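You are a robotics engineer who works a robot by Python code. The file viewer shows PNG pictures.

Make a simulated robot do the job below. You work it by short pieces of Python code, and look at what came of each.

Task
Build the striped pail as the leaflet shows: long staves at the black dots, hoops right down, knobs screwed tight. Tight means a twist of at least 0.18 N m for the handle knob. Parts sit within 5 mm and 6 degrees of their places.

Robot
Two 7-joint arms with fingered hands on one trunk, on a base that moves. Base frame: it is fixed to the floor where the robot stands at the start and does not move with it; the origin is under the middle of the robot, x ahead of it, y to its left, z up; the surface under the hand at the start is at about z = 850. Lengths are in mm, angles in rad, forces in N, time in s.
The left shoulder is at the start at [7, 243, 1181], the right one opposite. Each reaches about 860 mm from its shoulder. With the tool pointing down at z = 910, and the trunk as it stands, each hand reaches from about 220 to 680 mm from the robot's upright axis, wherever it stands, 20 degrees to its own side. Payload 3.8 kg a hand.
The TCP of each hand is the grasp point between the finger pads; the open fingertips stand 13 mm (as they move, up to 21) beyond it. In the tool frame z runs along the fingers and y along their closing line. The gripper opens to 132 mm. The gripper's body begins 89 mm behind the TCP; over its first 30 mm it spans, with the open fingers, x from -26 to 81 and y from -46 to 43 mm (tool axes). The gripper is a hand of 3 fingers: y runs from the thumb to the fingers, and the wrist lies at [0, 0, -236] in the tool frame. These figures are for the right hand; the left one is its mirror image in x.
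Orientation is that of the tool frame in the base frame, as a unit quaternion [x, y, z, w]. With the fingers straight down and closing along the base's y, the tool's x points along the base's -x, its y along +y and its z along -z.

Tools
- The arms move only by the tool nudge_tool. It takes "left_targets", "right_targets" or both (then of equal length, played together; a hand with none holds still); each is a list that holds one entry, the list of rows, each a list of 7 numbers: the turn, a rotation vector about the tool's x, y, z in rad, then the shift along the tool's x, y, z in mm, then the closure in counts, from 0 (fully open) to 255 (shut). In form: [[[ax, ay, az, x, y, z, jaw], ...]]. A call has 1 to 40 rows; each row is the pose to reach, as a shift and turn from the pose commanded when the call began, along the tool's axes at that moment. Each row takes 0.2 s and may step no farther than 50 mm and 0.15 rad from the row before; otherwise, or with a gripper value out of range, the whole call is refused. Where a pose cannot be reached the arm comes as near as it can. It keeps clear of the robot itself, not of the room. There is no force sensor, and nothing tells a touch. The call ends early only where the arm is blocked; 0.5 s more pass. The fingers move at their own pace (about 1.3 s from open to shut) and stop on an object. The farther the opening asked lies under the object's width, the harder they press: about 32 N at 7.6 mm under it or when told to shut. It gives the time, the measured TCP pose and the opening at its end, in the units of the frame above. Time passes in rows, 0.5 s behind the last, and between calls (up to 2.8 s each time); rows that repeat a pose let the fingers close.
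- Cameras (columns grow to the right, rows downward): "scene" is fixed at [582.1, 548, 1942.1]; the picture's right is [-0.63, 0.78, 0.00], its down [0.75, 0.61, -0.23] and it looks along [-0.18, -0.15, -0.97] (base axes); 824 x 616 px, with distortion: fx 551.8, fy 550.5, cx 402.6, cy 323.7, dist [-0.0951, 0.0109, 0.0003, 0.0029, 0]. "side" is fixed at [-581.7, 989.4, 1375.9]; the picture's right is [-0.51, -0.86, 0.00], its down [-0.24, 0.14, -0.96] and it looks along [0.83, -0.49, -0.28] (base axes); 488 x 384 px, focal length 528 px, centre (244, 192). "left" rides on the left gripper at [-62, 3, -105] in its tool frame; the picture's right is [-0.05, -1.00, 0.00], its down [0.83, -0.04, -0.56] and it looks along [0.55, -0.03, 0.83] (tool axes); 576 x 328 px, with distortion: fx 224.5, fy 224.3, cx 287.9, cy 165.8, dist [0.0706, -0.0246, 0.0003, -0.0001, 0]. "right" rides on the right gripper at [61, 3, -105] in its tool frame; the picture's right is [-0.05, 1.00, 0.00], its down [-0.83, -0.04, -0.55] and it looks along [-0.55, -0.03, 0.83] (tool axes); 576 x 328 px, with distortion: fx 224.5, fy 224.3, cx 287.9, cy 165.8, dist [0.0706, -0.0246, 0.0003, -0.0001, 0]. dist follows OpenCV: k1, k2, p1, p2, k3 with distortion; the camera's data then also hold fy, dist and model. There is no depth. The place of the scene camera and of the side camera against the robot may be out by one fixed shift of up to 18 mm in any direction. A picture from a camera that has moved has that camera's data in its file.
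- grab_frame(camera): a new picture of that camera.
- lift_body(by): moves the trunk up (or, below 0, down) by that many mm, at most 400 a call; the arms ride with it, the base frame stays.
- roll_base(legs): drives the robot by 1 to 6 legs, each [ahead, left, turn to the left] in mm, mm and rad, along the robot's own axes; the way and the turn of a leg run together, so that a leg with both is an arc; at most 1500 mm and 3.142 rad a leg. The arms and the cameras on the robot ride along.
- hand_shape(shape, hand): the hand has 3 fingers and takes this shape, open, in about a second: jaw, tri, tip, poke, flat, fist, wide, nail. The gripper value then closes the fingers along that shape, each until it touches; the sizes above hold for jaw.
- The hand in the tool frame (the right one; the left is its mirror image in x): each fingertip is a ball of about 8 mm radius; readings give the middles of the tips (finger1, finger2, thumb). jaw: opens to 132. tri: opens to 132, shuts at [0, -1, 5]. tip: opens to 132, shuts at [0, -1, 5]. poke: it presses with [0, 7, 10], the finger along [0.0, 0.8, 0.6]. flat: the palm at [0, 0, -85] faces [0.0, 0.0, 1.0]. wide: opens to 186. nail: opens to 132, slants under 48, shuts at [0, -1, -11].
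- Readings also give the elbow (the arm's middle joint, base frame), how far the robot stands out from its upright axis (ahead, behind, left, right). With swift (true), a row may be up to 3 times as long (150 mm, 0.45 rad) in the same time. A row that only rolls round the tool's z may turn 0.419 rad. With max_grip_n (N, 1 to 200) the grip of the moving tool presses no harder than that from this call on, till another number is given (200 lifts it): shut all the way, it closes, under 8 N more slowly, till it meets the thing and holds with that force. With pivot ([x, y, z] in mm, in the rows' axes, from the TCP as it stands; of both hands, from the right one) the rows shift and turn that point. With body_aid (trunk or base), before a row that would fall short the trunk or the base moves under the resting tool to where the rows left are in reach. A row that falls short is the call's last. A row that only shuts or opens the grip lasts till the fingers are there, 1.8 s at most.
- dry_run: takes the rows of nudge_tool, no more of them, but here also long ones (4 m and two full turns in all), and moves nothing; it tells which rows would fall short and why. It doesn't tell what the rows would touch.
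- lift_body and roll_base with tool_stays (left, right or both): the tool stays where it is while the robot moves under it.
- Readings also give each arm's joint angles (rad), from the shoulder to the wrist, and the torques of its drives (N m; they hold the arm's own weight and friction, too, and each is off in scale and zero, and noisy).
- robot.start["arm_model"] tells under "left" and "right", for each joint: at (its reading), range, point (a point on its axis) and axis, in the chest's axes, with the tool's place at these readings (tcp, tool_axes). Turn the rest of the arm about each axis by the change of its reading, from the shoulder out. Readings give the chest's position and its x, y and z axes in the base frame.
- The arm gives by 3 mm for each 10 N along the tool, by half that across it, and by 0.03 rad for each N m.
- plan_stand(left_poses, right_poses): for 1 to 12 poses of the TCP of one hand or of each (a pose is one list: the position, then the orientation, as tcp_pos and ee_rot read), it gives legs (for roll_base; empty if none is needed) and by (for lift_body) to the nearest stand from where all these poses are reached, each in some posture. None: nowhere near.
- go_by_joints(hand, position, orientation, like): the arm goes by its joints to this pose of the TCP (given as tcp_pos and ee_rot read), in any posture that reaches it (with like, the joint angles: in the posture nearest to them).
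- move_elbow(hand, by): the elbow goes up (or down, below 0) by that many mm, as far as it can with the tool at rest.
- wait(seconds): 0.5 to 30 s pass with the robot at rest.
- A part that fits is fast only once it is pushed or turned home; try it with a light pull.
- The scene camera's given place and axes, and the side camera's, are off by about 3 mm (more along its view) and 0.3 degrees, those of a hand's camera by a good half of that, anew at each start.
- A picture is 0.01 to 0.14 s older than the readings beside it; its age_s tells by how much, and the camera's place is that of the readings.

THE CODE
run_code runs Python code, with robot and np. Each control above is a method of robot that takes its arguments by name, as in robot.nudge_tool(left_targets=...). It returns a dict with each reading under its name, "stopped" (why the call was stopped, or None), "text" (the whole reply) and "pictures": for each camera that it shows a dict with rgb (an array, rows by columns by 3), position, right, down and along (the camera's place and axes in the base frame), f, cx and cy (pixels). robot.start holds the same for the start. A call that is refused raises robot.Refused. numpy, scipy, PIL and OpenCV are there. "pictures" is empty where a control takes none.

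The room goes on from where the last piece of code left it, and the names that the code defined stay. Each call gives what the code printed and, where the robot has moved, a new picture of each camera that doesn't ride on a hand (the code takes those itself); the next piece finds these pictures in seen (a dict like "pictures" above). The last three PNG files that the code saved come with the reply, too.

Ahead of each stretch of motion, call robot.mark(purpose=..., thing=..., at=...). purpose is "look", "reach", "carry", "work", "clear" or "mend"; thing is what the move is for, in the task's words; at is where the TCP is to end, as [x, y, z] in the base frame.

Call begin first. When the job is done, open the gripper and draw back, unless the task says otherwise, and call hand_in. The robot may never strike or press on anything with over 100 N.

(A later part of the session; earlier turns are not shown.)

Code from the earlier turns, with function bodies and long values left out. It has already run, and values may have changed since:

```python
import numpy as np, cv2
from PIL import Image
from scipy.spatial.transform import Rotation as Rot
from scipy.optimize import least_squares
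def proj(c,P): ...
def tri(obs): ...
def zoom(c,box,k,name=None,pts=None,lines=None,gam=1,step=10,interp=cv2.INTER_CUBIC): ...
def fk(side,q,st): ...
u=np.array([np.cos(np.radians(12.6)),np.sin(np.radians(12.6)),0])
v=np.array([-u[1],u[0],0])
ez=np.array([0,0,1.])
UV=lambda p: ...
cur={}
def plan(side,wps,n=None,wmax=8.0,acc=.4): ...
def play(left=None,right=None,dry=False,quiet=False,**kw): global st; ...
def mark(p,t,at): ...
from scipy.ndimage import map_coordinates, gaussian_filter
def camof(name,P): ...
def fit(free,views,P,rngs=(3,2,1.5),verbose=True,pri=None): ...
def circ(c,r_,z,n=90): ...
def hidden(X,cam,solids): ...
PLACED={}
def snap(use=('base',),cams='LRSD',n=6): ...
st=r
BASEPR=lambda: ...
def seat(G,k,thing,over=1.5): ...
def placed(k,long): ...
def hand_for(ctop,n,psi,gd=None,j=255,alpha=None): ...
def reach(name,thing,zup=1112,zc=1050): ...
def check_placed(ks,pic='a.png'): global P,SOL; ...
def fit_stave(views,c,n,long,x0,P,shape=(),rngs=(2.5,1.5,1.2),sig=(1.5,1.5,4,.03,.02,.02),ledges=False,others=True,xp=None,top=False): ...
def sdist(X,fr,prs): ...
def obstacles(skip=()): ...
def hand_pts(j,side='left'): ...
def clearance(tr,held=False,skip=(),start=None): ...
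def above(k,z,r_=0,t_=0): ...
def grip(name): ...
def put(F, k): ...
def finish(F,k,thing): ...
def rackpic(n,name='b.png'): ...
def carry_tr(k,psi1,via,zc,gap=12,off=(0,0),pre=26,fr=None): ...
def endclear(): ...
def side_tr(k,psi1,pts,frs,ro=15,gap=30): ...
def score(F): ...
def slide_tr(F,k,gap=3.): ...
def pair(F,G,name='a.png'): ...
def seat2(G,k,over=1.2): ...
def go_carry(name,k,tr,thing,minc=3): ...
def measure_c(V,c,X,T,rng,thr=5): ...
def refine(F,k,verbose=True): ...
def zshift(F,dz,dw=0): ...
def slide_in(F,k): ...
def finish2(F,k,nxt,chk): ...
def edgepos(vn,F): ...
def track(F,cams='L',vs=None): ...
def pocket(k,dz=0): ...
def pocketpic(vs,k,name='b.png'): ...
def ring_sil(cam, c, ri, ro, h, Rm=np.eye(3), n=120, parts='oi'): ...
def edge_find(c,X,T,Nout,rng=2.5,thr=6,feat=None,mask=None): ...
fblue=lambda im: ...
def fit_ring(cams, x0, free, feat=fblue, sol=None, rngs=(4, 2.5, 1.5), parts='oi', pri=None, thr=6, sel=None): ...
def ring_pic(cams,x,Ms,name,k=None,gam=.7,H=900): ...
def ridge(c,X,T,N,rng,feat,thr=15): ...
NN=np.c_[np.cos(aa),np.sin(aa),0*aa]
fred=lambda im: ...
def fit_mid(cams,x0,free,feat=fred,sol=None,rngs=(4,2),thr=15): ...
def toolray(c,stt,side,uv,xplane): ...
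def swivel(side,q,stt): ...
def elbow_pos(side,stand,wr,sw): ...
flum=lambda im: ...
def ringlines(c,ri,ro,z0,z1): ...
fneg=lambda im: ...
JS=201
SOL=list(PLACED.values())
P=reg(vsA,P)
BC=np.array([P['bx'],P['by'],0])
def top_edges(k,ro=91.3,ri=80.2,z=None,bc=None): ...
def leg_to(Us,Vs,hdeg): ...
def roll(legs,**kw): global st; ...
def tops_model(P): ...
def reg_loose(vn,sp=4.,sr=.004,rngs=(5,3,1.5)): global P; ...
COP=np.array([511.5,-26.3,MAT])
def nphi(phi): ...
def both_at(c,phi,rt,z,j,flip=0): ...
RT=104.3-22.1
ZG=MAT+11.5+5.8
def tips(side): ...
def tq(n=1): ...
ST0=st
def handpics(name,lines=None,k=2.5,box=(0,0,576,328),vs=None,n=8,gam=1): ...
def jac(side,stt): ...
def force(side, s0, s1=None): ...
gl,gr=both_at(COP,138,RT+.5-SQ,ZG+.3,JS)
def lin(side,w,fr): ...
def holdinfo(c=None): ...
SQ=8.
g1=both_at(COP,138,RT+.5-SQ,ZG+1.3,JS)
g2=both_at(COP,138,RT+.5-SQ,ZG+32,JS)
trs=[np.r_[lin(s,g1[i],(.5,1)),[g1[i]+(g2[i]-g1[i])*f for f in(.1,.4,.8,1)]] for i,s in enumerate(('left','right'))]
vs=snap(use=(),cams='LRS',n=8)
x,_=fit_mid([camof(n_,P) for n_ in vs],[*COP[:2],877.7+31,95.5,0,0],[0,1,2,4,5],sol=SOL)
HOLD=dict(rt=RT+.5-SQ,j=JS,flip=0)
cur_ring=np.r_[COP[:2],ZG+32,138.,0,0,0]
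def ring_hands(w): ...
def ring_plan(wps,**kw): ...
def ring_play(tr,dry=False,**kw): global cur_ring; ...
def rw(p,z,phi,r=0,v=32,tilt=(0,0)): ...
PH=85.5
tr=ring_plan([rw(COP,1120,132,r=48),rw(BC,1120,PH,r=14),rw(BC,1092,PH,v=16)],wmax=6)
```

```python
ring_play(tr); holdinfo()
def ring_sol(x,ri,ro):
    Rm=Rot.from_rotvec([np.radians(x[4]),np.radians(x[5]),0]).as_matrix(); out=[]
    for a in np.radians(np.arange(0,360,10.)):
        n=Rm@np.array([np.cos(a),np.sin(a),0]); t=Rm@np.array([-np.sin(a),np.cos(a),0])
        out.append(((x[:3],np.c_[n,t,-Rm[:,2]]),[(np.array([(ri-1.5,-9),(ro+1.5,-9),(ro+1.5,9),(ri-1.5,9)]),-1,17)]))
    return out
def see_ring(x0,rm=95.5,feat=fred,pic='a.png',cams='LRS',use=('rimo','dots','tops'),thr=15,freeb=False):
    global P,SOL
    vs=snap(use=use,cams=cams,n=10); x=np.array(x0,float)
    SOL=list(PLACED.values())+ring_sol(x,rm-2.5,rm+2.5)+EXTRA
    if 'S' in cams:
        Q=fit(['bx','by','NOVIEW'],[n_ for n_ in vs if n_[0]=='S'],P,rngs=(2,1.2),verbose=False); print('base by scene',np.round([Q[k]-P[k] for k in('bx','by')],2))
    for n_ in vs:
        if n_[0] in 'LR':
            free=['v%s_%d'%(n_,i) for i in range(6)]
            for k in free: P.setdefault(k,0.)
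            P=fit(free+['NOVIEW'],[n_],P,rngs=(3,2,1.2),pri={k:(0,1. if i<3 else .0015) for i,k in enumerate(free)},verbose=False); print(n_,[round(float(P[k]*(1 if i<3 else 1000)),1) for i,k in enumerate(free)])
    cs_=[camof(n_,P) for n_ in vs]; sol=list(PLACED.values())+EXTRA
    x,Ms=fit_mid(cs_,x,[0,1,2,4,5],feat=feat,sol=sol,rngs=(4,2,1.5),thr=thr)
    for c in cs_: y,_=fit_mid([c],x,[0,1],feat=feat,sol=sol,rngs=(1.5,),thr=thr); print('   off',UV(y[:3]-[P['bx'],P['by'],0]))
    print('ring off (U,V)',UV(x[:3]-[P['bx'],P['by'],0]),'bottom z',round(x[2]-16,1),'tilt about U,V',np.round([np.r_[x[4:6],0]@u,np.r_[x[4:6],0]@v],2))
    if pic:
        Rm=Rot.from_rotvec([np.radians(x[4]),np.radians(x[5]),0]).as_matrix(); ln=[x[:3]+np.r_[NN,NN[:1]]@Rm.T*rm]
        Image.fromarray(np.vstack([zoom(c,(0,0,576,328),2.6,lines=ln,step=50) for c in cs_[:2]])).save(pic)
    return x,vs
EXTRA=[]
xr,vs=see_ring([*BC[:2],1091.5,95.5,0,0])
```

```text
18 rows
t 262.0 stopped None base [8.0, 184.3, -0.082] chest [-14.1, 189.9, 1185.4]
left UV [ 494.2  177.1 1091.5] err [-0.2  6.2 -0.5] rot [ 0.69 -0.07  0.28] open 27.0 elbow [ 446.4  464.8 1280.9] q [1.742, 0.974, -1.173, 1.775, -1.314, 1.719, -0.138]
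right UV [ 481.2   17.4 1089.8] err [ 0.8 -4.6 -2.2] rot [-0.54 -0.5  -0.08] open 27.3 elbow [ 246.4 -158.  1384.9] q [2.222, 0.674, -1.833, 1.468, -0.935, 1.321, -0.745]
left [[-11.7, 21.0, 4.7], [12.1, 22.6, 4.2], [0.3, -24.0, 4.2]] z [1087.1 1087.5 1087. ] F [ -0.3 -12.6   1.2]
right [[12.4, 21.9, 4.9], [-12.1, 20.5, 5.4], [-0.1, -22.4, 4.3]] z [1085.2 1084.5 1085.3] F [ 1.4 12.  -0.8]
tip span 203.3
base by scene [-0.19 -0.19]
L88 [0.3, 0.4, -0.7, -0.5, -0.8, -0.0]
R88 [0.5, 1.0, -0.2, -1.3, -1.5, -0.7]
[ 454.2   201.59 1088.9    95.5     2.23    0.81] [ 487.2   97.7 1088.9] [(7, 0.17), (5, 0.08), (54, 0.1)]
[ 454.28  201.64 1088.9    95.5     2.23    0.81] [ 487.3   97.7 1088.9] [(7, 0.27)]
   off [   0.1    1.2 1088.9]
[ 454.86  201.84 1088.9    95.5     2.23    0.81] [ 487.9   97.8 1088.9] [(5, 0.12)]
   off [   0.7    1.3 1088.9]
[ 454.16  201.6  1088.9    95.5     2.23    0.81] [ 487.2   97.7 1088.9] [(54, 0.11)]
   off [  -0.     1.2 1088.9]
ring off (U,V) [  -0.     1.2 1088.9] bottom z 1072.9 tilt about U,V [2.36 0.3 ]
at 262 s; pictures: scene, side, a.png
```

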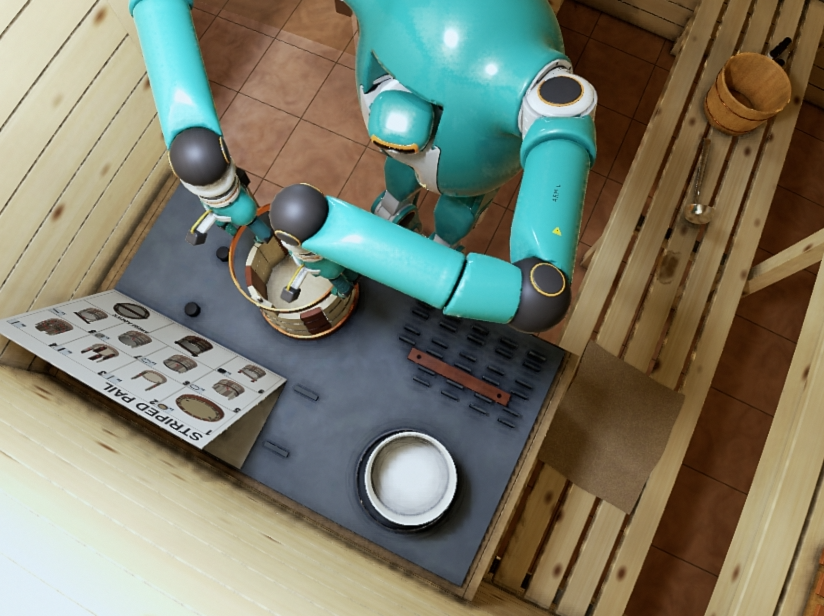

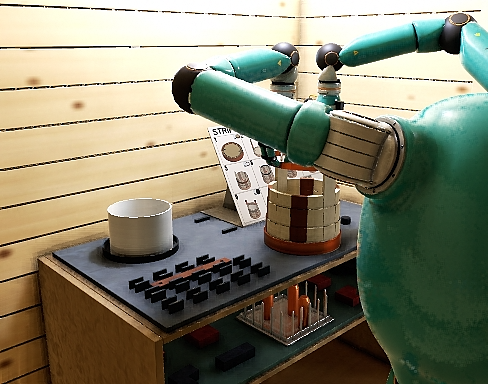

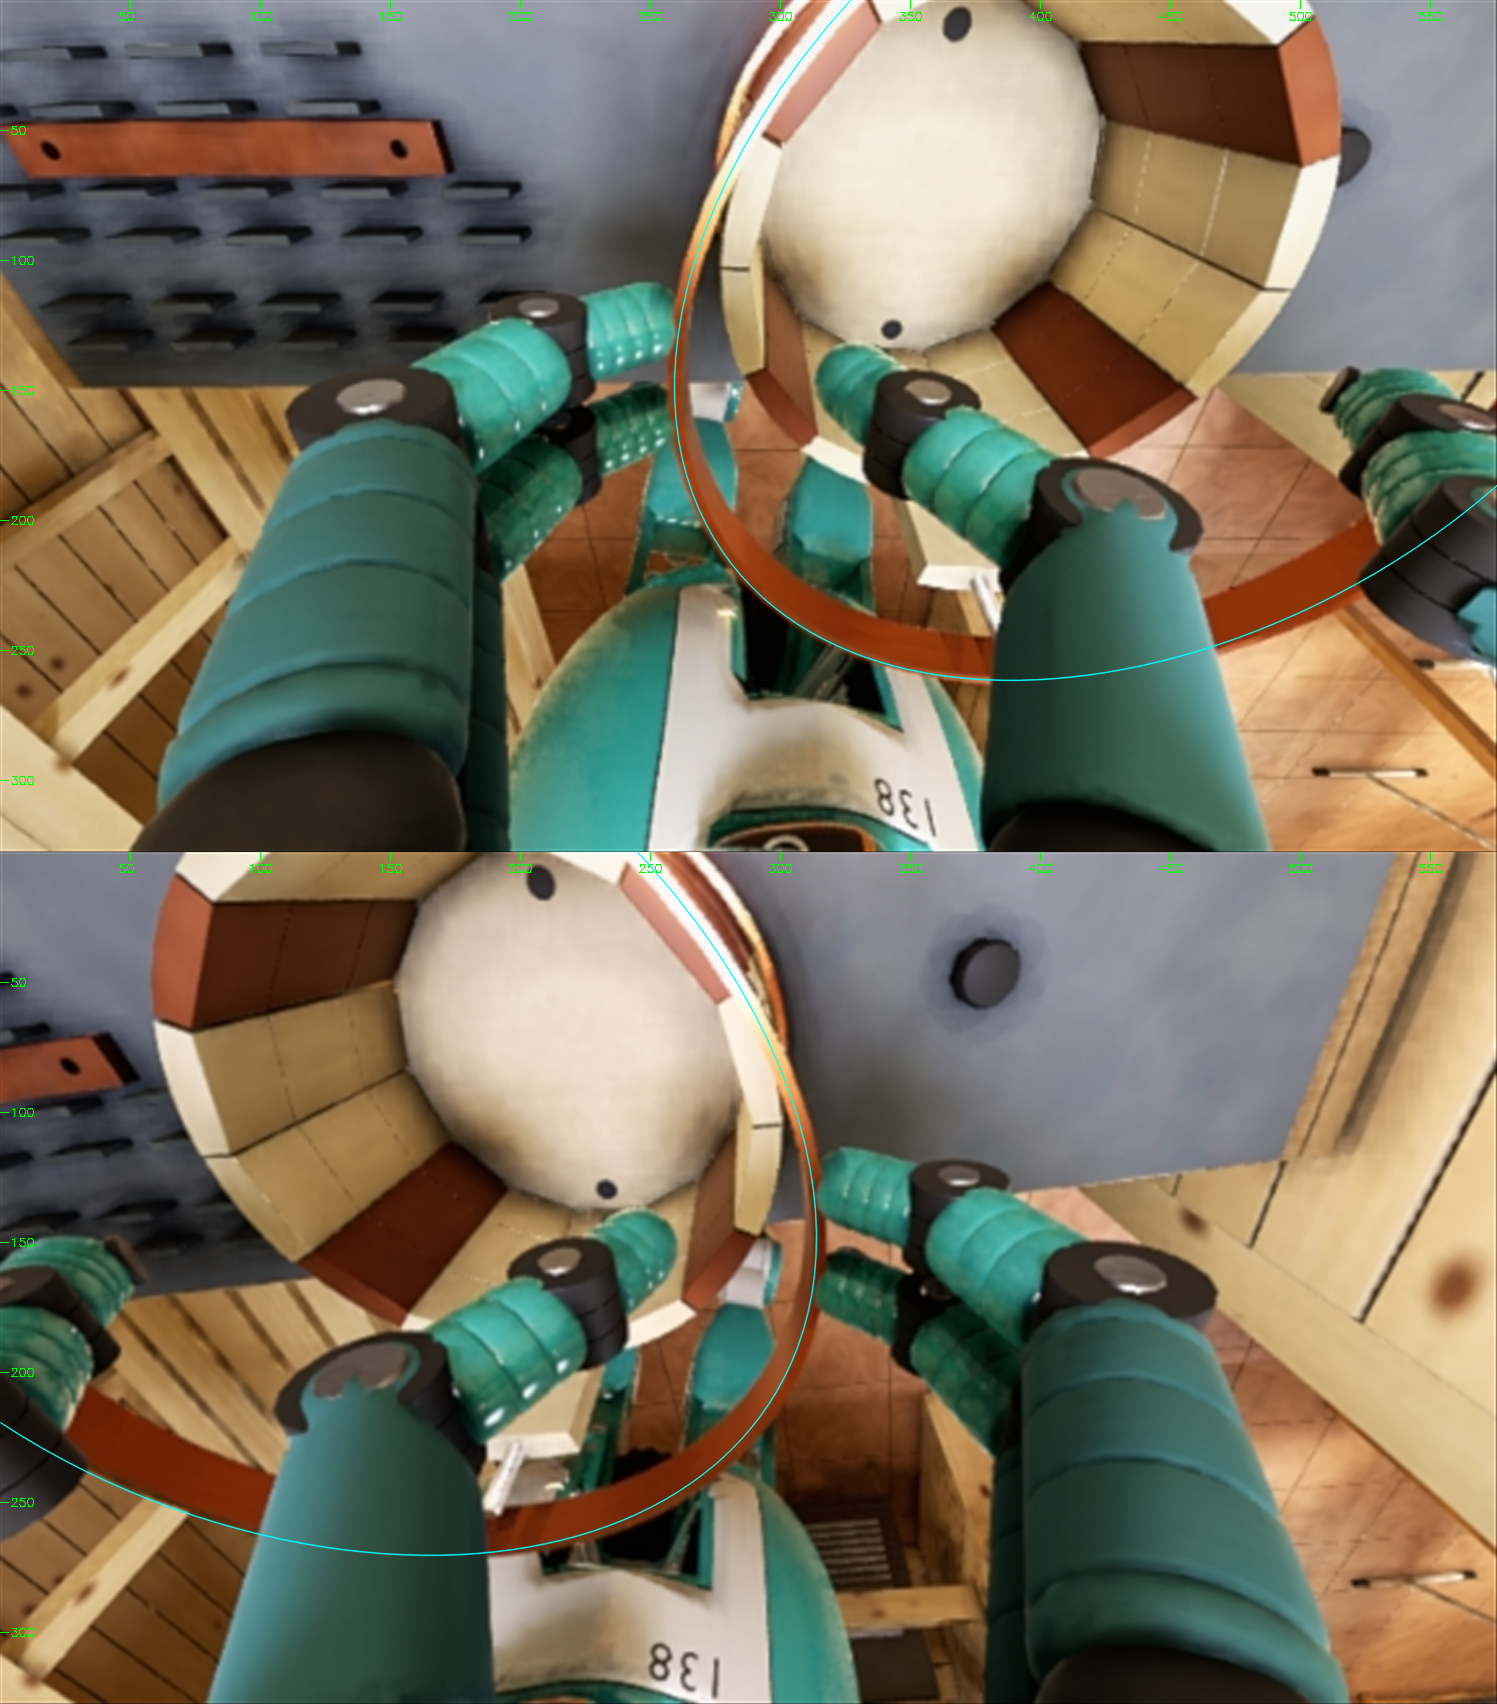

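```python
c1=BC-v*.9; tl=-.7*u[:2]
tr=ring_plan([rw(c1,1078,PH,tilt=tl,v=14),rw(c1,1003,PH,tilt=tl,v=18)])
ring_play(tr); holdinfo()
xr,vs=see_ring([*BC[:2],1001.3,95.5,0,0])
```

```text
8 rows
t 264.1 stopped None base [8.0, 184.3, -0.082] chest [-13.7, 189.8, 1185.0]
left UV [ 494.7  174.7 1001.7] err [ 0.6  4.9 -0.4] rot [0.81 0.05 0.16] open 27.6 elbow [ 453.4  469.9 1232.2] q [1.593, 0.955, -1.239, 1.848, -1.464, 1.578, -0.112]
right UV [ 480.3   16.7 1002.7] err [-0.1 -4.5 -1.2] rot [-0.56 -0.17 -0.3 ] open 27.2 elbow [ 270.3 -158.5 1350.3] q [2.126, 0.618, -1.913, 1.536, -1.025, 1.154, -0.681]
left [[-11.5, 21.3, 4.9], [12.2, 23.8, 5.6], [0.3, -24.0, 4.2]] z [996.9 996.1 997.5] F [ -0.2 -12.5   0. ]
right [[12.4, 21.9, 4.9], [-10.9, 22.3, 6.2], [-0.1, -22.4, 4.3]] z [998.3 997.  997.9] F [ 1.7 11.5 -2.3]
tip span 203.4
base by scene [-0.16 -0.1 ]
L89 [-0.5, 0.5, -0.2, -1.3, -0.6, -0.7]
R89 [1.2, 0.9, -0.6, -0.9, 0.2, -0.9]
[ 454.83  200.32 1001.81   95.5     0.31   -3.1 ] [ 487.6   96.3 1001.8] [(5, 0.2), (6, 0.12), (31, 0.08)]
[ 453.39  200.74 1001.81   95.5     0.31   -3.1 ] [ 486.3   97.  1001.8] [(5, 0.21)]
   off [  -1.     0.5 1001.8]
[ 456.68  201.41 1001.81   95.5     0.31   -3.1 ] [ 489.6   96.9 1001.8] [(6, 0.22)]
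   off [   2.4    0.5 1001.8]
[ 454.58  200.53 1001.81   95.5     0.31   -3.1 ] [ 487.4   96.5 1001.8] [(33, 0.07)]
   off [   0.1    0.1 1001.8]
ring off (U,V) [   0.3   -0.2 1001.8] bottom z 985.8 tilt about U,V [-0.38 -3.09]
at 264 s; pictures: scene, side, a.png
```

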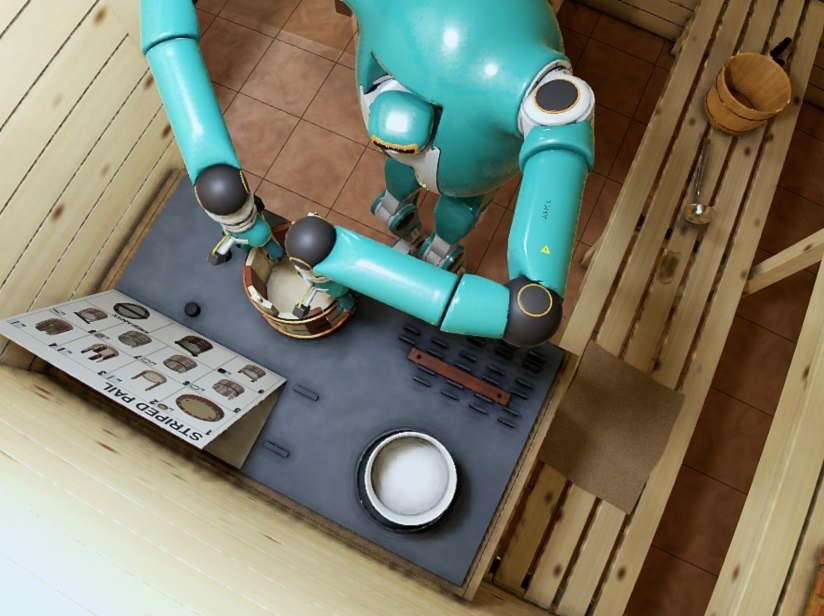

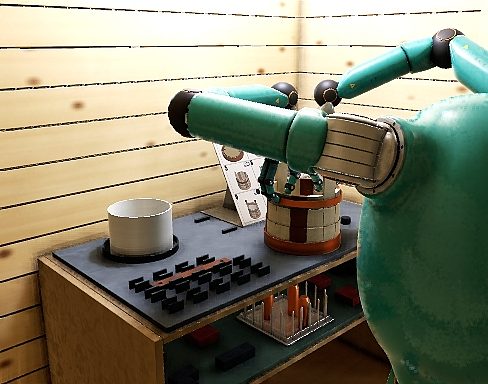

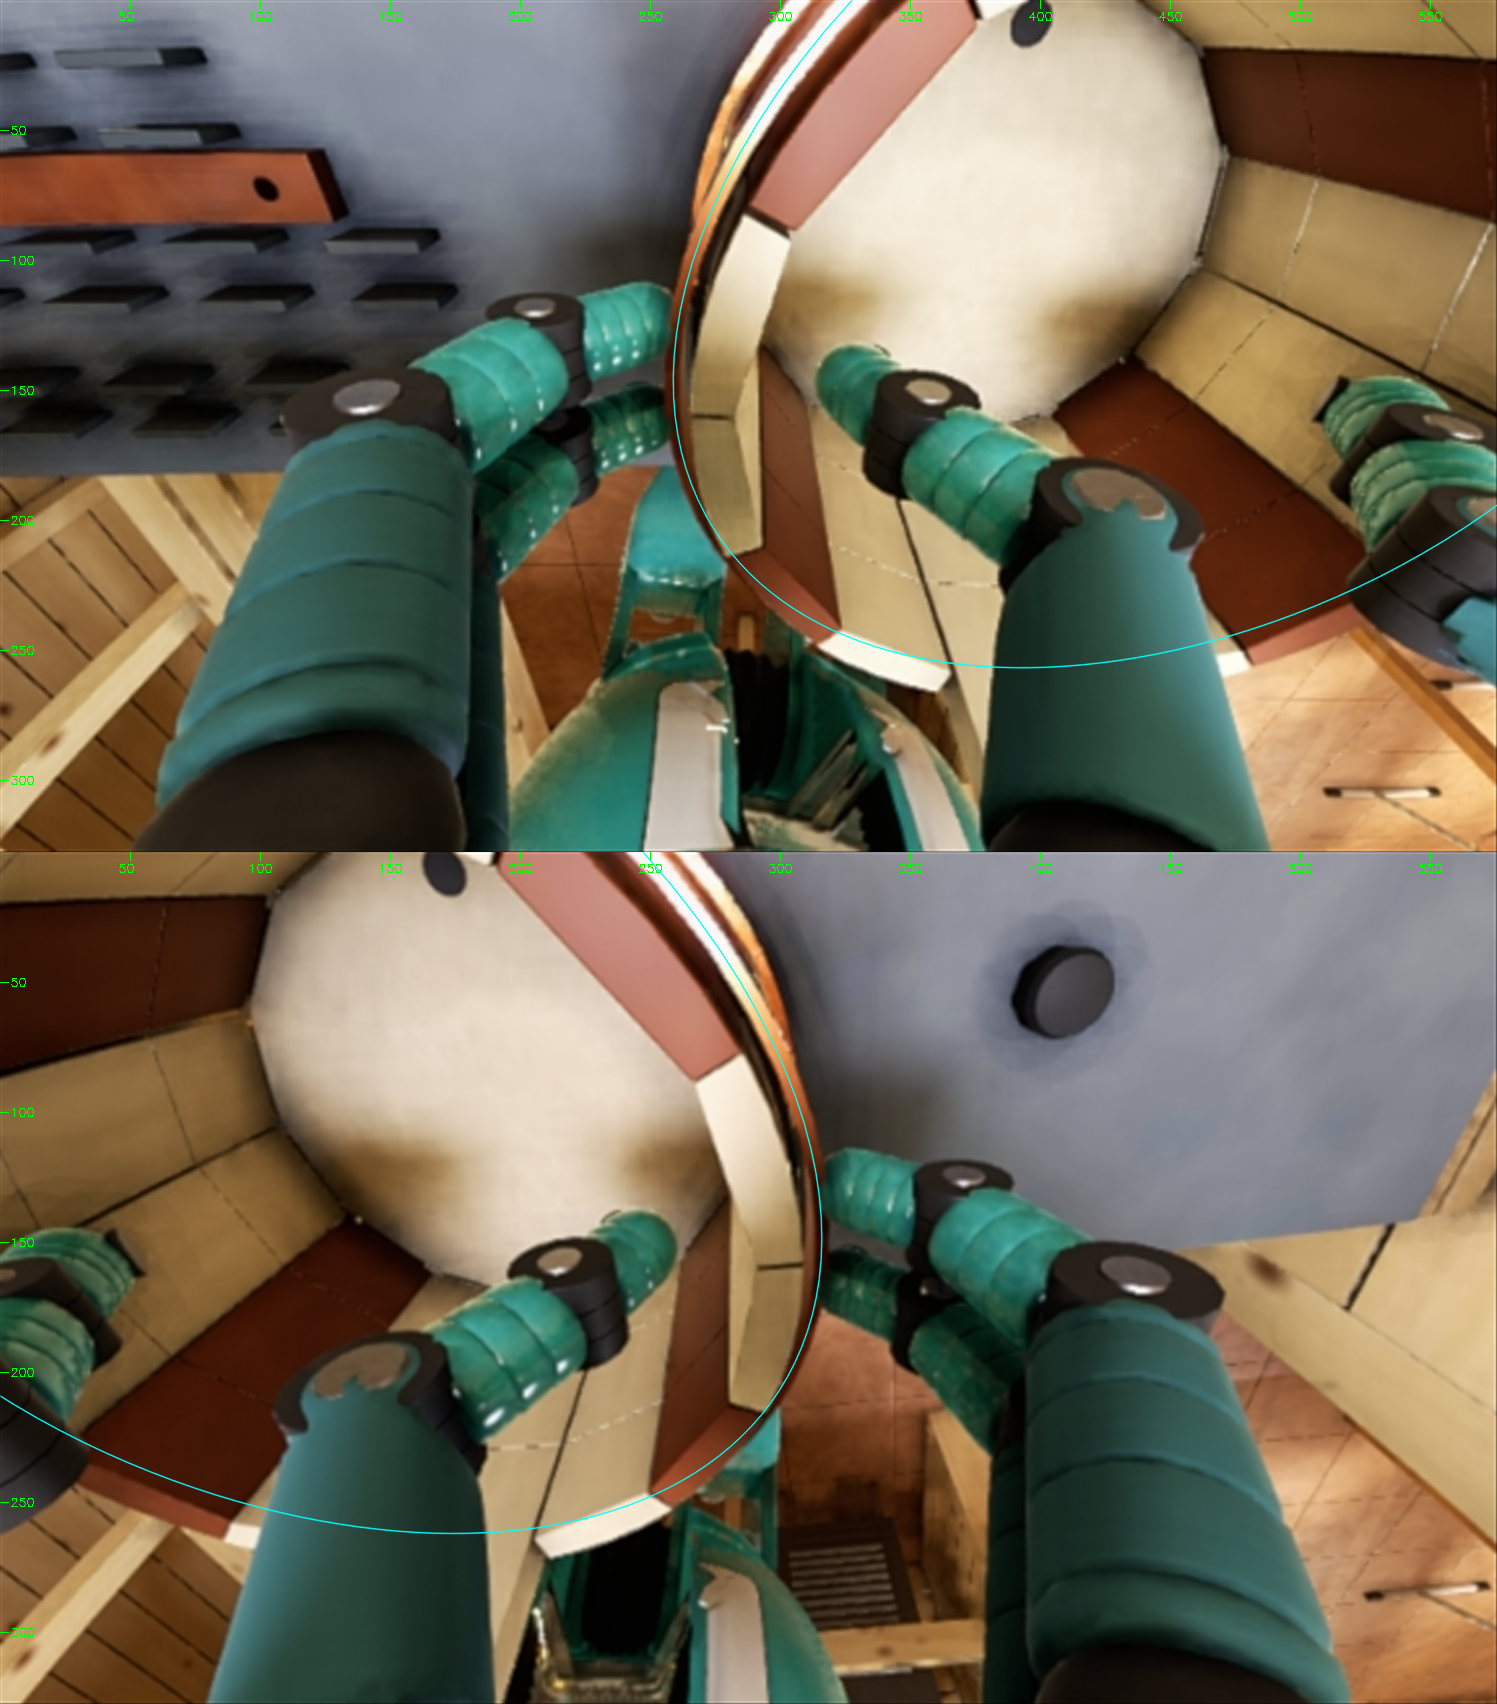

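```python
def col_edge(c,X,T,N,rng,thr=10,maskk=5):
    if 'rgbf' not in c:
        rgb=c['rgb'].astype(float); c['rgbf']=[gaussian_filter(rgb[...,i],.45) for i in range(3)]
        c['gm']=cv2.dilate(((rgb[...,1]>rgb[...,0]*1.25+6)&(rgb[...,1]>rgb[...,2]*.95)).astype(np.uint8),np.ones((maskk,maskk)))
    uv=proj(c,X); tv=proj(c,X+T*.5)-uv; tv/=np.linalg.norm(tv,axis=1,keepdims=True)+1e-9; nv=np.c_[-tv[:,1],tv[:,0]]
    nv*=np.sign(((proj(c,X+N*.5)-uv)*nv).sum(1)+1e-12)[:,None]
    H,Wd=c['rgb'].shape[:2]; ok=(uv[:,0]>4)&(uv[:,0]<Wd-5)&(uv[:,1]>4)&(uv[:,1]<H-5)
    s=np.arange(-rng-.5,rng+.51,.1); Q=uv[:,None]+nv[:,None]*s[None,:,None]; G=0
    for ch in c['rgbf']:
        I=sum(map_coordinates(ch,[Q[...,1]+d*tv[:,1:2],Q[...,0]+d*tv[:,0:1]],order=3,mode='nearest') for d in(-1,0,1))/3; G=G+(I[:,10:]-I[:,:-10])**2
    G=np.sqrt(G/3); ss=s[5:-5]; lm=np.zeros_like(G,bool); lm[:,1:-1]=(G[:,1:-1]>=G[:,2:])&(G[:,1:-1]>G[:,:-2])&(G[:,1:-1]>thr)
    sc=np.where(lm,np.sqrt(G)*np.exp(-(ss/rng)**2),0); j=sc.argmax(1); ok&=sc.max(1)>0
    ui=np.clip(uv.round().astype(int),0,[Wd-1,H-1]); ok&=c['gm'][ui[:,1],ui[:,0]]==0
    return ok,uv+nv*ss[j][:,None],nv
A2=np.linspace(0,2*np.pi,180,endpoint=False); N2=np.c_[np.cos(A2),np.sin(A2),0*A2]; T2=np.c_[-np.sin(A2),np.cos(A2),0*A2]
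def ring_edges(x,rm,hw=1.5,h=16):
    Rm=Rot.from_rotvec([np.radians(x[4]),np.radians(x[5]),0]).as_matrix(); N=N2@Rm.T; T=T2@Rm.T; up=Rm[:,2]
    return [(x[:3]+N*(rm+hw),T,N),(x[:3]+N*(rm-hw),T,-N),(x[:3]+N*(rm+hw)-up*h,T,N-up),(x[:3]+N*(rm-hw)-up*h,T,-N-up)]
def fit_ring2(cs_,kinds,x0,sol,free=(0,1,2,4,5),rngs=(2.5,1.5,1.2),thr=10,pic=None,verbose=True,pri=None,h=16):
    x=np.array(x0,float); rm=x[3]; free=list(free)
    for rng in rngs:
        Ms=[]
        for c,kd in zip(cs_,kinds):
            E=ring_edges(x,x[3],h=h); m=[]
            for ei,(X,T,N) in enumerate(E):
                if kd in 'SD' and ei in(1,3): continue
                ok,q,nv=col_edge(c,X,T,N,rng,thr,3 if kd in 'SD' else 7); d=c['position']-X; d/=np.linalg.norm(d,axis=1,keepdims=True); facing=(d*E[0][2]).sum(1)
                if ei==2: ok&=facing>.12
                if ei==3: ok&=facing<-.12
                if kd=='S' and ei==0: ok&=facing<0
                ok&=~hidden(X+ez*.2+E[0][2]*(.6 if ei in(1,3) else 0),c['position'],sol); m.append((ei,ok,q[ok],nv[ok]))
            Ms.append(m)
        def res(y):
            z=x.copy(); z[free]=y; E=ring_edges(z,z[3],h=h)
            return [np.concatenate([((proj(c,E[ei][0][ok])-q)*nv).sum(1) for ei,ok,q,nv in m]) for c,m in zip(cs_,Ms)]
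        def f(y):
            d=np.concatenate([r_/(.5 if kd=='D' else .4) for r_,kd in zip(res(y),kinds)]); z=x.copy(); z[free]=y
            return np.r_[np.sign(d)*np.sqrt(np.log1p(d*d)),[(z[k]-m)/s for k,(m,s) in (pri or {}).items()]]
        x[free]=least_squares(f,x[free]).x
    if verbose: print('ring off',UV(x[:3]-[P['bx'],P['by'],0])[:2],'bottom',round(x[2]-h,1),'tilt U,V',np.round([np.r_[x[4:6],0]@u,np.r_[x[4:6],0]@v],2),[(kd,len(d),round(float(np.median(d)),2),round(float(np.median(np.abs(d))),2)) for kd,d in zip(kinds,res(x[free])) if len(d)])
    if pic:
        ims=[]; E=ring_edges(x,x[3],h=h)
        for c,m,kd in zip(cs_,Ms,kinds):
            X=np.concatenate([E[ei][0][ok] for ei,ok,_,_ in m])
            if not len(X): continue
            uv=proj(c,X); Hh,Ww=c['rgb'].shape[:2]; lo=np.maximum(uv.min(0)-12,0).astype(int); hi=np.minimum(uv.max(0)+12,[Ww,Hh]); kk=min(900/(hi-lo)[1],560/(hi-lo)[0]); im=zoom(c,(*lo,*hi),kk,gam=.75)
            for p in (uv-lo)*kk: cv2.circle(im,(int(p[0]*16),int(p[1]*16)),22,(0,255,255),-1,cv2.LINE_AA,4)
            ims.append(np.pad(im,((0,920-im.shape[0]),(0,4),(0,0))))
        Image.fromarray(np.hstack(ims)).save(pic)
    return x
def reg_hands(vs,sp=1.):
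    global P
    for n_ in vs:
        if n_[0] in 'LR':
            free=['v%s_%d'%(n_,i) for i in range(6)]
            for k in free: P.setdefault(k,0.)
            P=fit(free+['NOVIEW'],[n_],P,rngs=(3,2,1.2),pri={k:(0,sp if i<3 else .0015) for i,k in enumerate(free)},verbose=False); print(n_,[round(float(P[k]*(1 if i<3 else 1000)),1) for i,k in enumerate(free)],end=' ')
    print()
def see_ring(x0,pic='a.png',cams='LRSD',use=('rimo','dots','tops'),thr=10):
    global P,SOL
    vs=snap(use=use,cams=cams,n=12); x=np.array(x0,float); SOL=list(PLACED.values())+ring_sol(x,x[3]-2,x[3]+2)+EXTRA
    if 'S' in cams:
        Q=fit(['bx','by','NOVIEW'],[n_ for n_ in vs if n_[0]=='S'],P,rngs=(2,1.2),verbose=False); print('base by scene',np.round([Q[k]-P[k] for k in('bx','by')],2),end=' ')
    reg_hands(vs); cs_=[dict(camof(n_,P)) for n_ in vs]; kinds=[n_[0] for n_ in vs]; sol=list(PLACED.values())+EXTRA
    x=fit_ring2(cs_,kinds,x,sol,pic=pic,thr=thr); return x,vs
xr,vs=see_ring([*BC[:2],1001.5,95.5,0,0])
cs_=[dict(camof(n_,P)) for n_ in vs]
for sel_ in((0,1),(2,3),(0,1,3)): fit_ring2([cs_[i] for i in sel_],['LRSD'[i] for i in sel_],xr,list(PLACED.values()))
```

```text
base by scene [-0.15 -0.11] L90 [-0.5, 0.5, -0.3, -1.3, -0.6, -0.7] R90 [1.2, 0.9, -0.6, -1.0, 0.1, -0.9] 
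ring off [ 0.2 -0.2] bottom 986.3 tilt U,V [ 0.1  -1.65] [('L', 53, -0.1, 0.27), ('R', 56, -0.07, 0.29), ('S', 71, 0.08, 0.11), ('D', 130, -0.1, 0.3)]
ring off [ 0.7 -0.2] bottom 987.9 tilt U,V [-0.12 -3.67] [('L', 49, -0.03, 0.17), ('R', 56, -0.14, 0.18)]
ring off [ 0.  -0.2] bottom 985.8 tilt U,V [ 0.43 -1.81] [('S', 71, 0.02, 0.11), ('D', 132, -0.05, 0.22)]
ring off [ 0.5 -0.2] bottom 987.2 tilt U,V [ 0.   -2.76] [('L', 51, -0.1, 0.2), ('R', 57, -0.1, 0.22), ('D', 136, -0.03, 0.22)]
at 264 s; pictures: a.png
```

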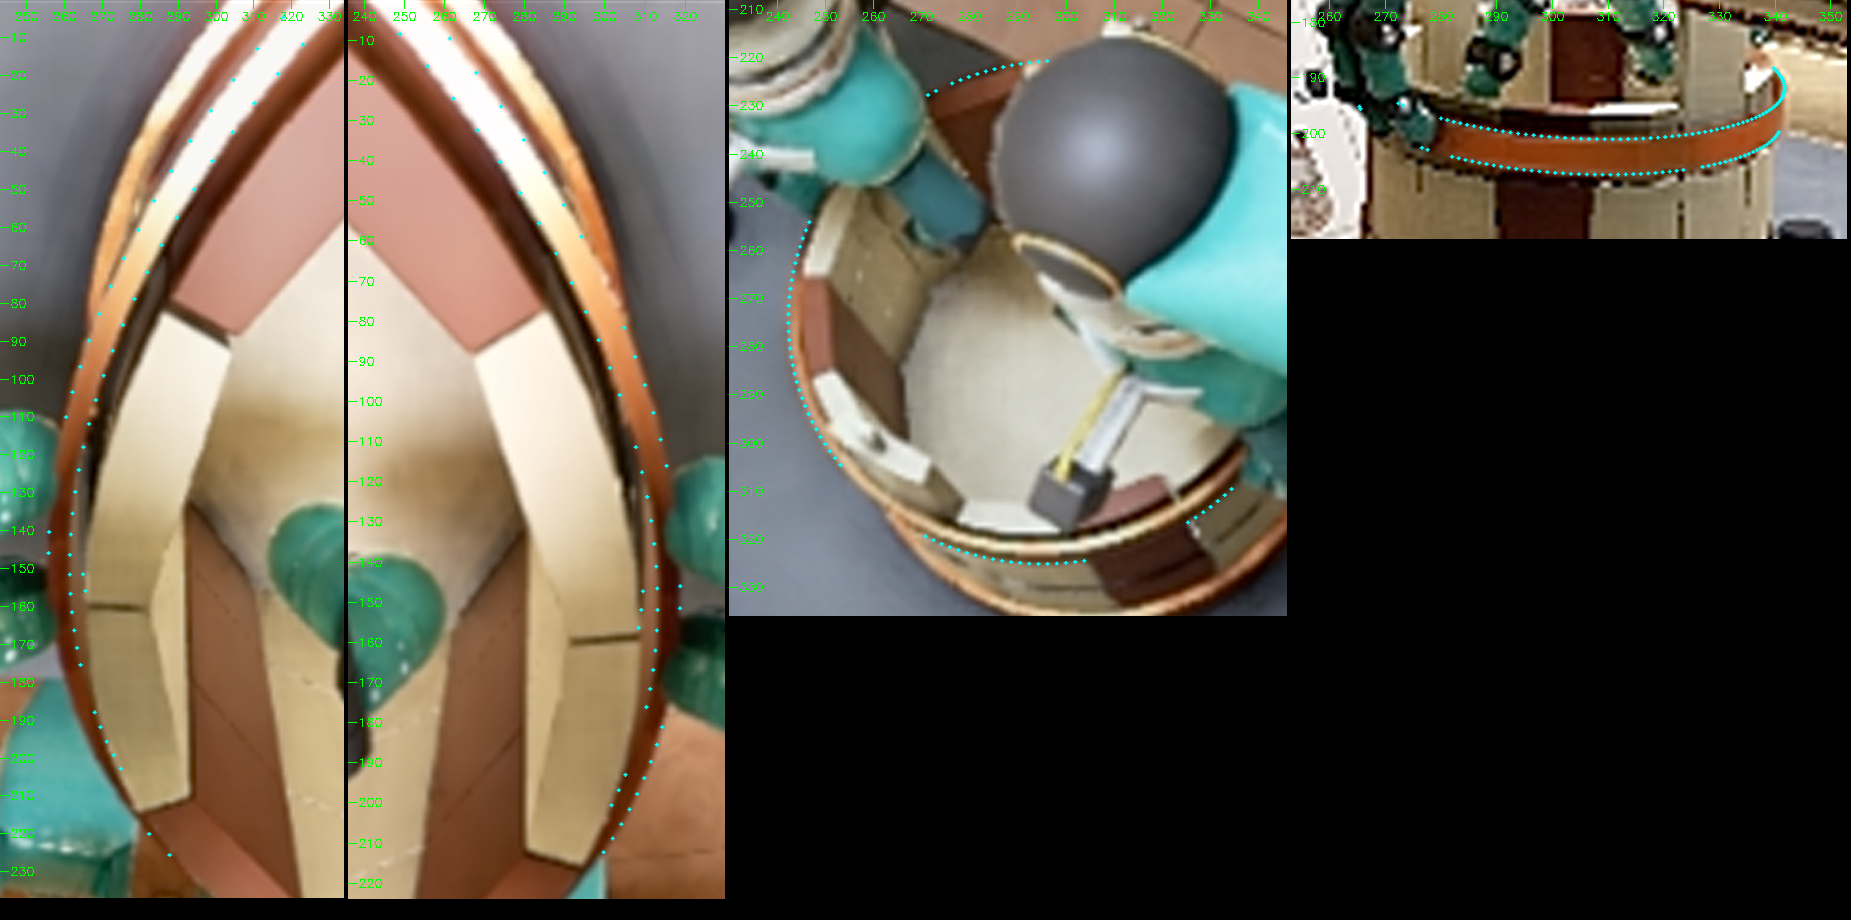

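```python
STA=st
def ring_step(dU=0,dV=0,dz=0,tU=0,tV=0,fr=(.3,.6,.85,1),zf=None,**kw):
    a=cur_ring.copy(); d=np.r_[(dU*u+dV*v)[:2],dz,0,(tU*u+tV*v)[:2],0]; tr=np.array([a+d*f for f in fr])
    if zf is not None: tr[:,2]=a[2]+dz*np.array(zf)
    return ring_play(tr,**kw)
def forces(s0): print('dF',{s:UV(force(s,s0)) for s in('left','right')},'z err',[round(st[s+'_tcp_pos'][2]-cur[s][2],1) for s in('left','right')])
ring_step(dU=-.1,dV=.15,dz=-13,tV=1.2,fr=(.6,1,1,1,1),zf=(.12,.3,.55,.8,1)); forces(STA)
xr,vs=see_ring([*BC[:2],989.5,95.5,0,0])
```

```text
5 rows
t 265.6 stopped None base [8.0, 184.3, -0.082] chest [-13.6, 189.9, 1185.0]
left UV [494.2 176.  987.6] err [-0.1  6.  -1.4] rot [0.76 0.   0.27] open 28.2 elbow [ 453.2  468.2 1224.7] q [1.569, 0.946, -1.248, 1.836, -1.471, 1.562, -0.124]
right UV [480.3  17.3 988.6] err [-0.1 -4.  -2.4] rot [-0.69 -0.68 -0.18] open 27.2 elbow [ 274.1 -157.4 1339. ] q [2.101, 0.6, -1.916, 1.52, -1.03, 1.15, -0.684]
dF {'left': array([-0.2,  0.3,  0.6]), 'right': array([-0.4, -0.3,  1. ])} z err [np.float64(-1.4), np.float64(-2.4)]
base by scene [ 0.07 -0.16] L91 [0.1, 0.7, -0.4, -1.7, -0.7, -0.8] R91 [0.6, 1.0, 0.1, 0.3, -2.1, -1.6] 
ring off [0.2 0.6] bottom 972.6 tilt U,V [-0.41 -0.02] [('L', 48, -0.17, 0.24), ('R', 41, -0.25, 0.34), ('S', 40, 0.02, 0.12), ('D', 142, -0.09, 0.19)]
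at 266 s; pictures: scene, side
```

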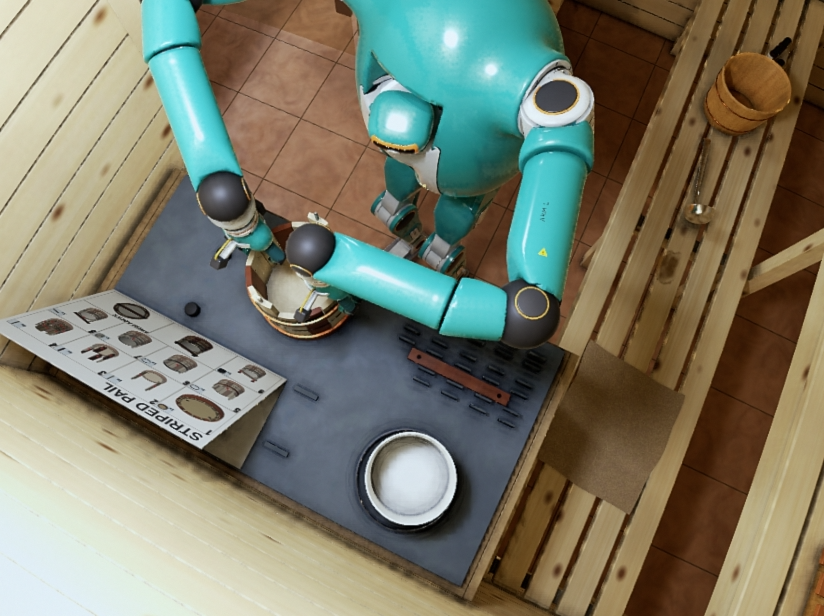

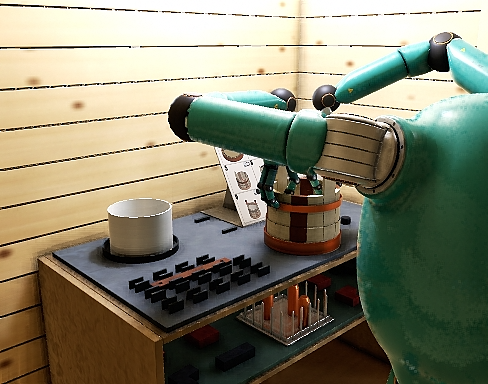

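```python
STA=st
mark('work','copper hoop',np.r_[cur['right'][:2],947])
ring_step(dV=-.4,dz=-43.5,tU=.2,fr=(.4,.8,1,1,1,1,1),zf=(.1,.3,.52,.72,.86,.95,1)); forces(STA); holdinfo()
xr,vs=see_ring([*BC[:2],948.5,95.5,0,0],pic='b.png')
```

```text
7 rows
t 267.4 stopped None base [8.0, 184.3, -0.082] chest [-14.6, 189.9, 1185.3]
left UV [494.5 175.5 947.2] err [0.2 5.8 1.5] rot [ 0.68 -0.03  0.27] open 27.6 elbow [ 453.7  470.8 1205.4] q [1.515, 0.927, -1.304, 1.833, -1.538, 1.492, -0.124]
right UV [480.9  16.3 947.8] err [ 0.7 -4.6  0.5] rot [-0.77 -0.71 -0.52] open 27.8 elbow [ 282.7 -155.5 1321.2] q [2.035, 0.564, -1.946, 1.513, -1.08, 1.084, -0.658]
dF {'left': array([-1. , -0.5, -2.1]), 'right': array([-0.2,  2.2, -5.2])} z err [np.float64(1.5), np.float64(0.5)]
left [[-12.2, 20.8, 4.8], [12.8, 22.3, 4.4], [0.3, -24.0, 4.2]] z [942.2 943.1 943. ] F [ -1.1 -12.7  -2.2]
right [[12.4, 21.9, 4.9], [-12.1, 22.3, 5.1], [-0.1, -22.4, 4.3]] z [943.3 943.4 942.9] F [ 1.  13.4 -6.4]
tip span 203.5
base by scene [ 0.04 -0.07] L92 [0.3, 0.6, -0.6, -1.0, 0.6, -0.0] R92 [0.8, -0.1, -0.6, -0.2, -0.2, -0.5] 
ring off [ 0.3 -0. ] bottom 933.0 tilt U,V [-0.71  0.1 ] [('L', 34, -0.23, 0.35), ('R', 32, -0.26, 0.37), ('S', 32, 0.0, 0.08), ('D', 133, -0.11, 0.3)]
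at 267 s; pictures: scene, side
```

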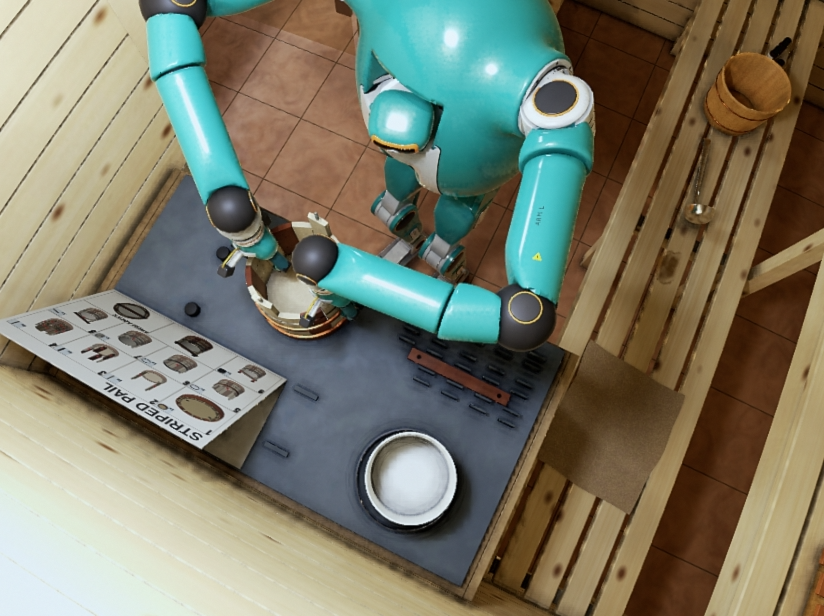

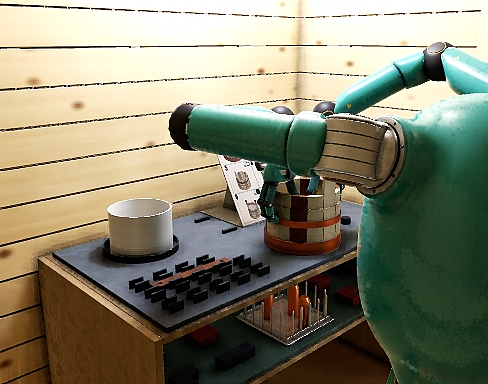

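```python
ring_step(dz=-3,fr=(.5,1)); forces(STA); holdinfo()
xr2,vs=see_ring(xr,pic='b.png')
```

```text
2 rows
t 268.2 stopped None base [8.1, 184.3, -0.082] chest [-14.5, 189.9, 1185.3]
left UV [494.9 176.  945. ] err [0.5 6.4 2.3] rot [0.78 0.09 0.15] open 28.0 elbow [ 453.4  469.  1206.2] q [1.511, 0.923, -1.306, 1.831, -1.541, 1.491, -0.124]
right UV [481.4  16.2 944.5] err [ 1.2 -4.6  0.2] rot [-0.77 -0.71 -0.52] open 27.4 elbow [ 282.  -156.1 1315.9] q [2.03, 0.562, -1.948, 1.513, -1.087, 1.077, -0.656]
dF {'left': array([-0.2, -1.5, -4.8]), 'right': array([-1.6,  1.1, -5.2])} z err [np.float64(2.3), np.float64(0.2)]
left [[-12.2, 22.7, 5.4], [12.8, 22.3, 4.4], [0.3, -24.0, 4.2]] z [939.4 940.9 940.7] F [ -0.2 -13.6  -5. ]
right [[12.4, 21.9, 4.9], [-12.1, 22.3, 5.1], [-0.1, -22.4, 4.3]] z [940.  940.1 939.6] F [-0.4 12.2 -6.3]
tip span 205.1
base by scene [-0.1  -0.07] L93 [-0.1, 0.5, -0.3, -1.4, 0.9, -0.3] R93 [1.0, 1.0, -0.4, 0.8, 0.7, -0.0] 
ring off [ 0.6 -0.2] bottom 933.0 tilt U,V [-0.51 -0.18] [('L', 36, -0.31, 0.4), ('R', 30, -0.21, 0.29), ('S', 33, 0.1, 0.1), ('D', 123, -0.11, 0.31)]
at 268 s; pictures: scene, side
```

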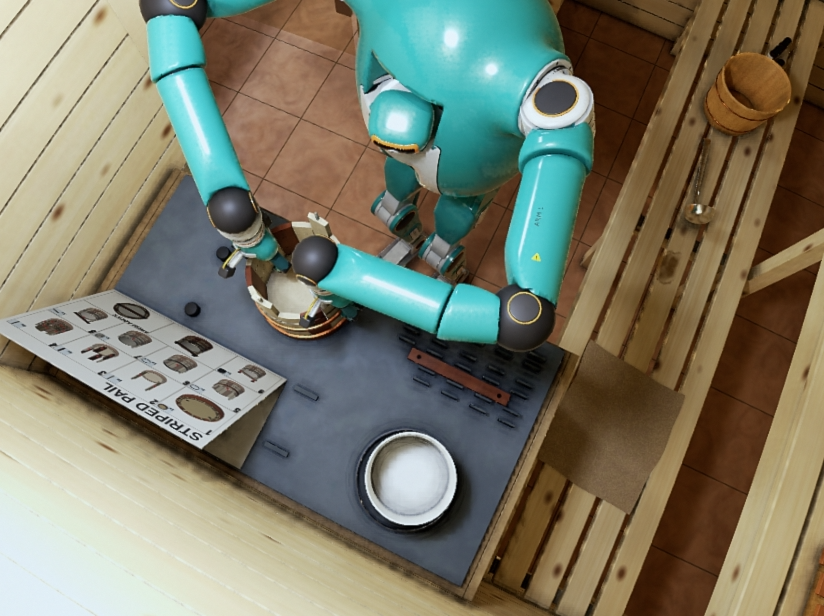

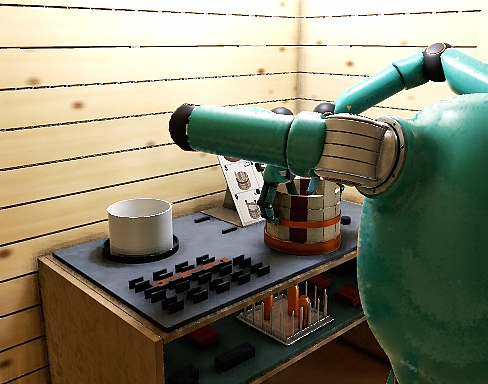

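```python
cl,cr=camof('L88',P),camof('R88',P)
x,y,h=st['robot x, y, heading']
def rel(p): d=p-np.array([x,y,0]); return Rot.from_euler('z',-h).apply(d).round()
for nm,a,b in(('notchL',(748,697),(545,1572)),('notchR',(901,730),(710,1585)),('head',(787,838),(573,1700))):
    p,e=tri([(cl,np.array(a)/2.6),(cr,(np.array(b)-[0,852])/2.6)]); print(nm,rel(p),e)
Image.fromarray(np.hstack([zoom(camof('L84',P),(190,120,400,328),4,gam=.7),zoom(camof('R84',P),(190,120,400,328),4,gam=.7)])).save('a.png')
zoom(camof('S84',P),(320,0,824,330),3,'b.png',step=20)
```

```text
notchL [138.  52. 972.] [array([ 0.01, -0.26]), array([-0.03,  0.27])]
notchR [138. -56. 974.] [array([-0.08, -1.02]), array([0.  , 1.05])]
head [ 110.   19. 1033.] [array([ 0.02, -2.83]), array([-0.4 ,  2.91])]
at 268 s; pictures: a.png, b.png
```

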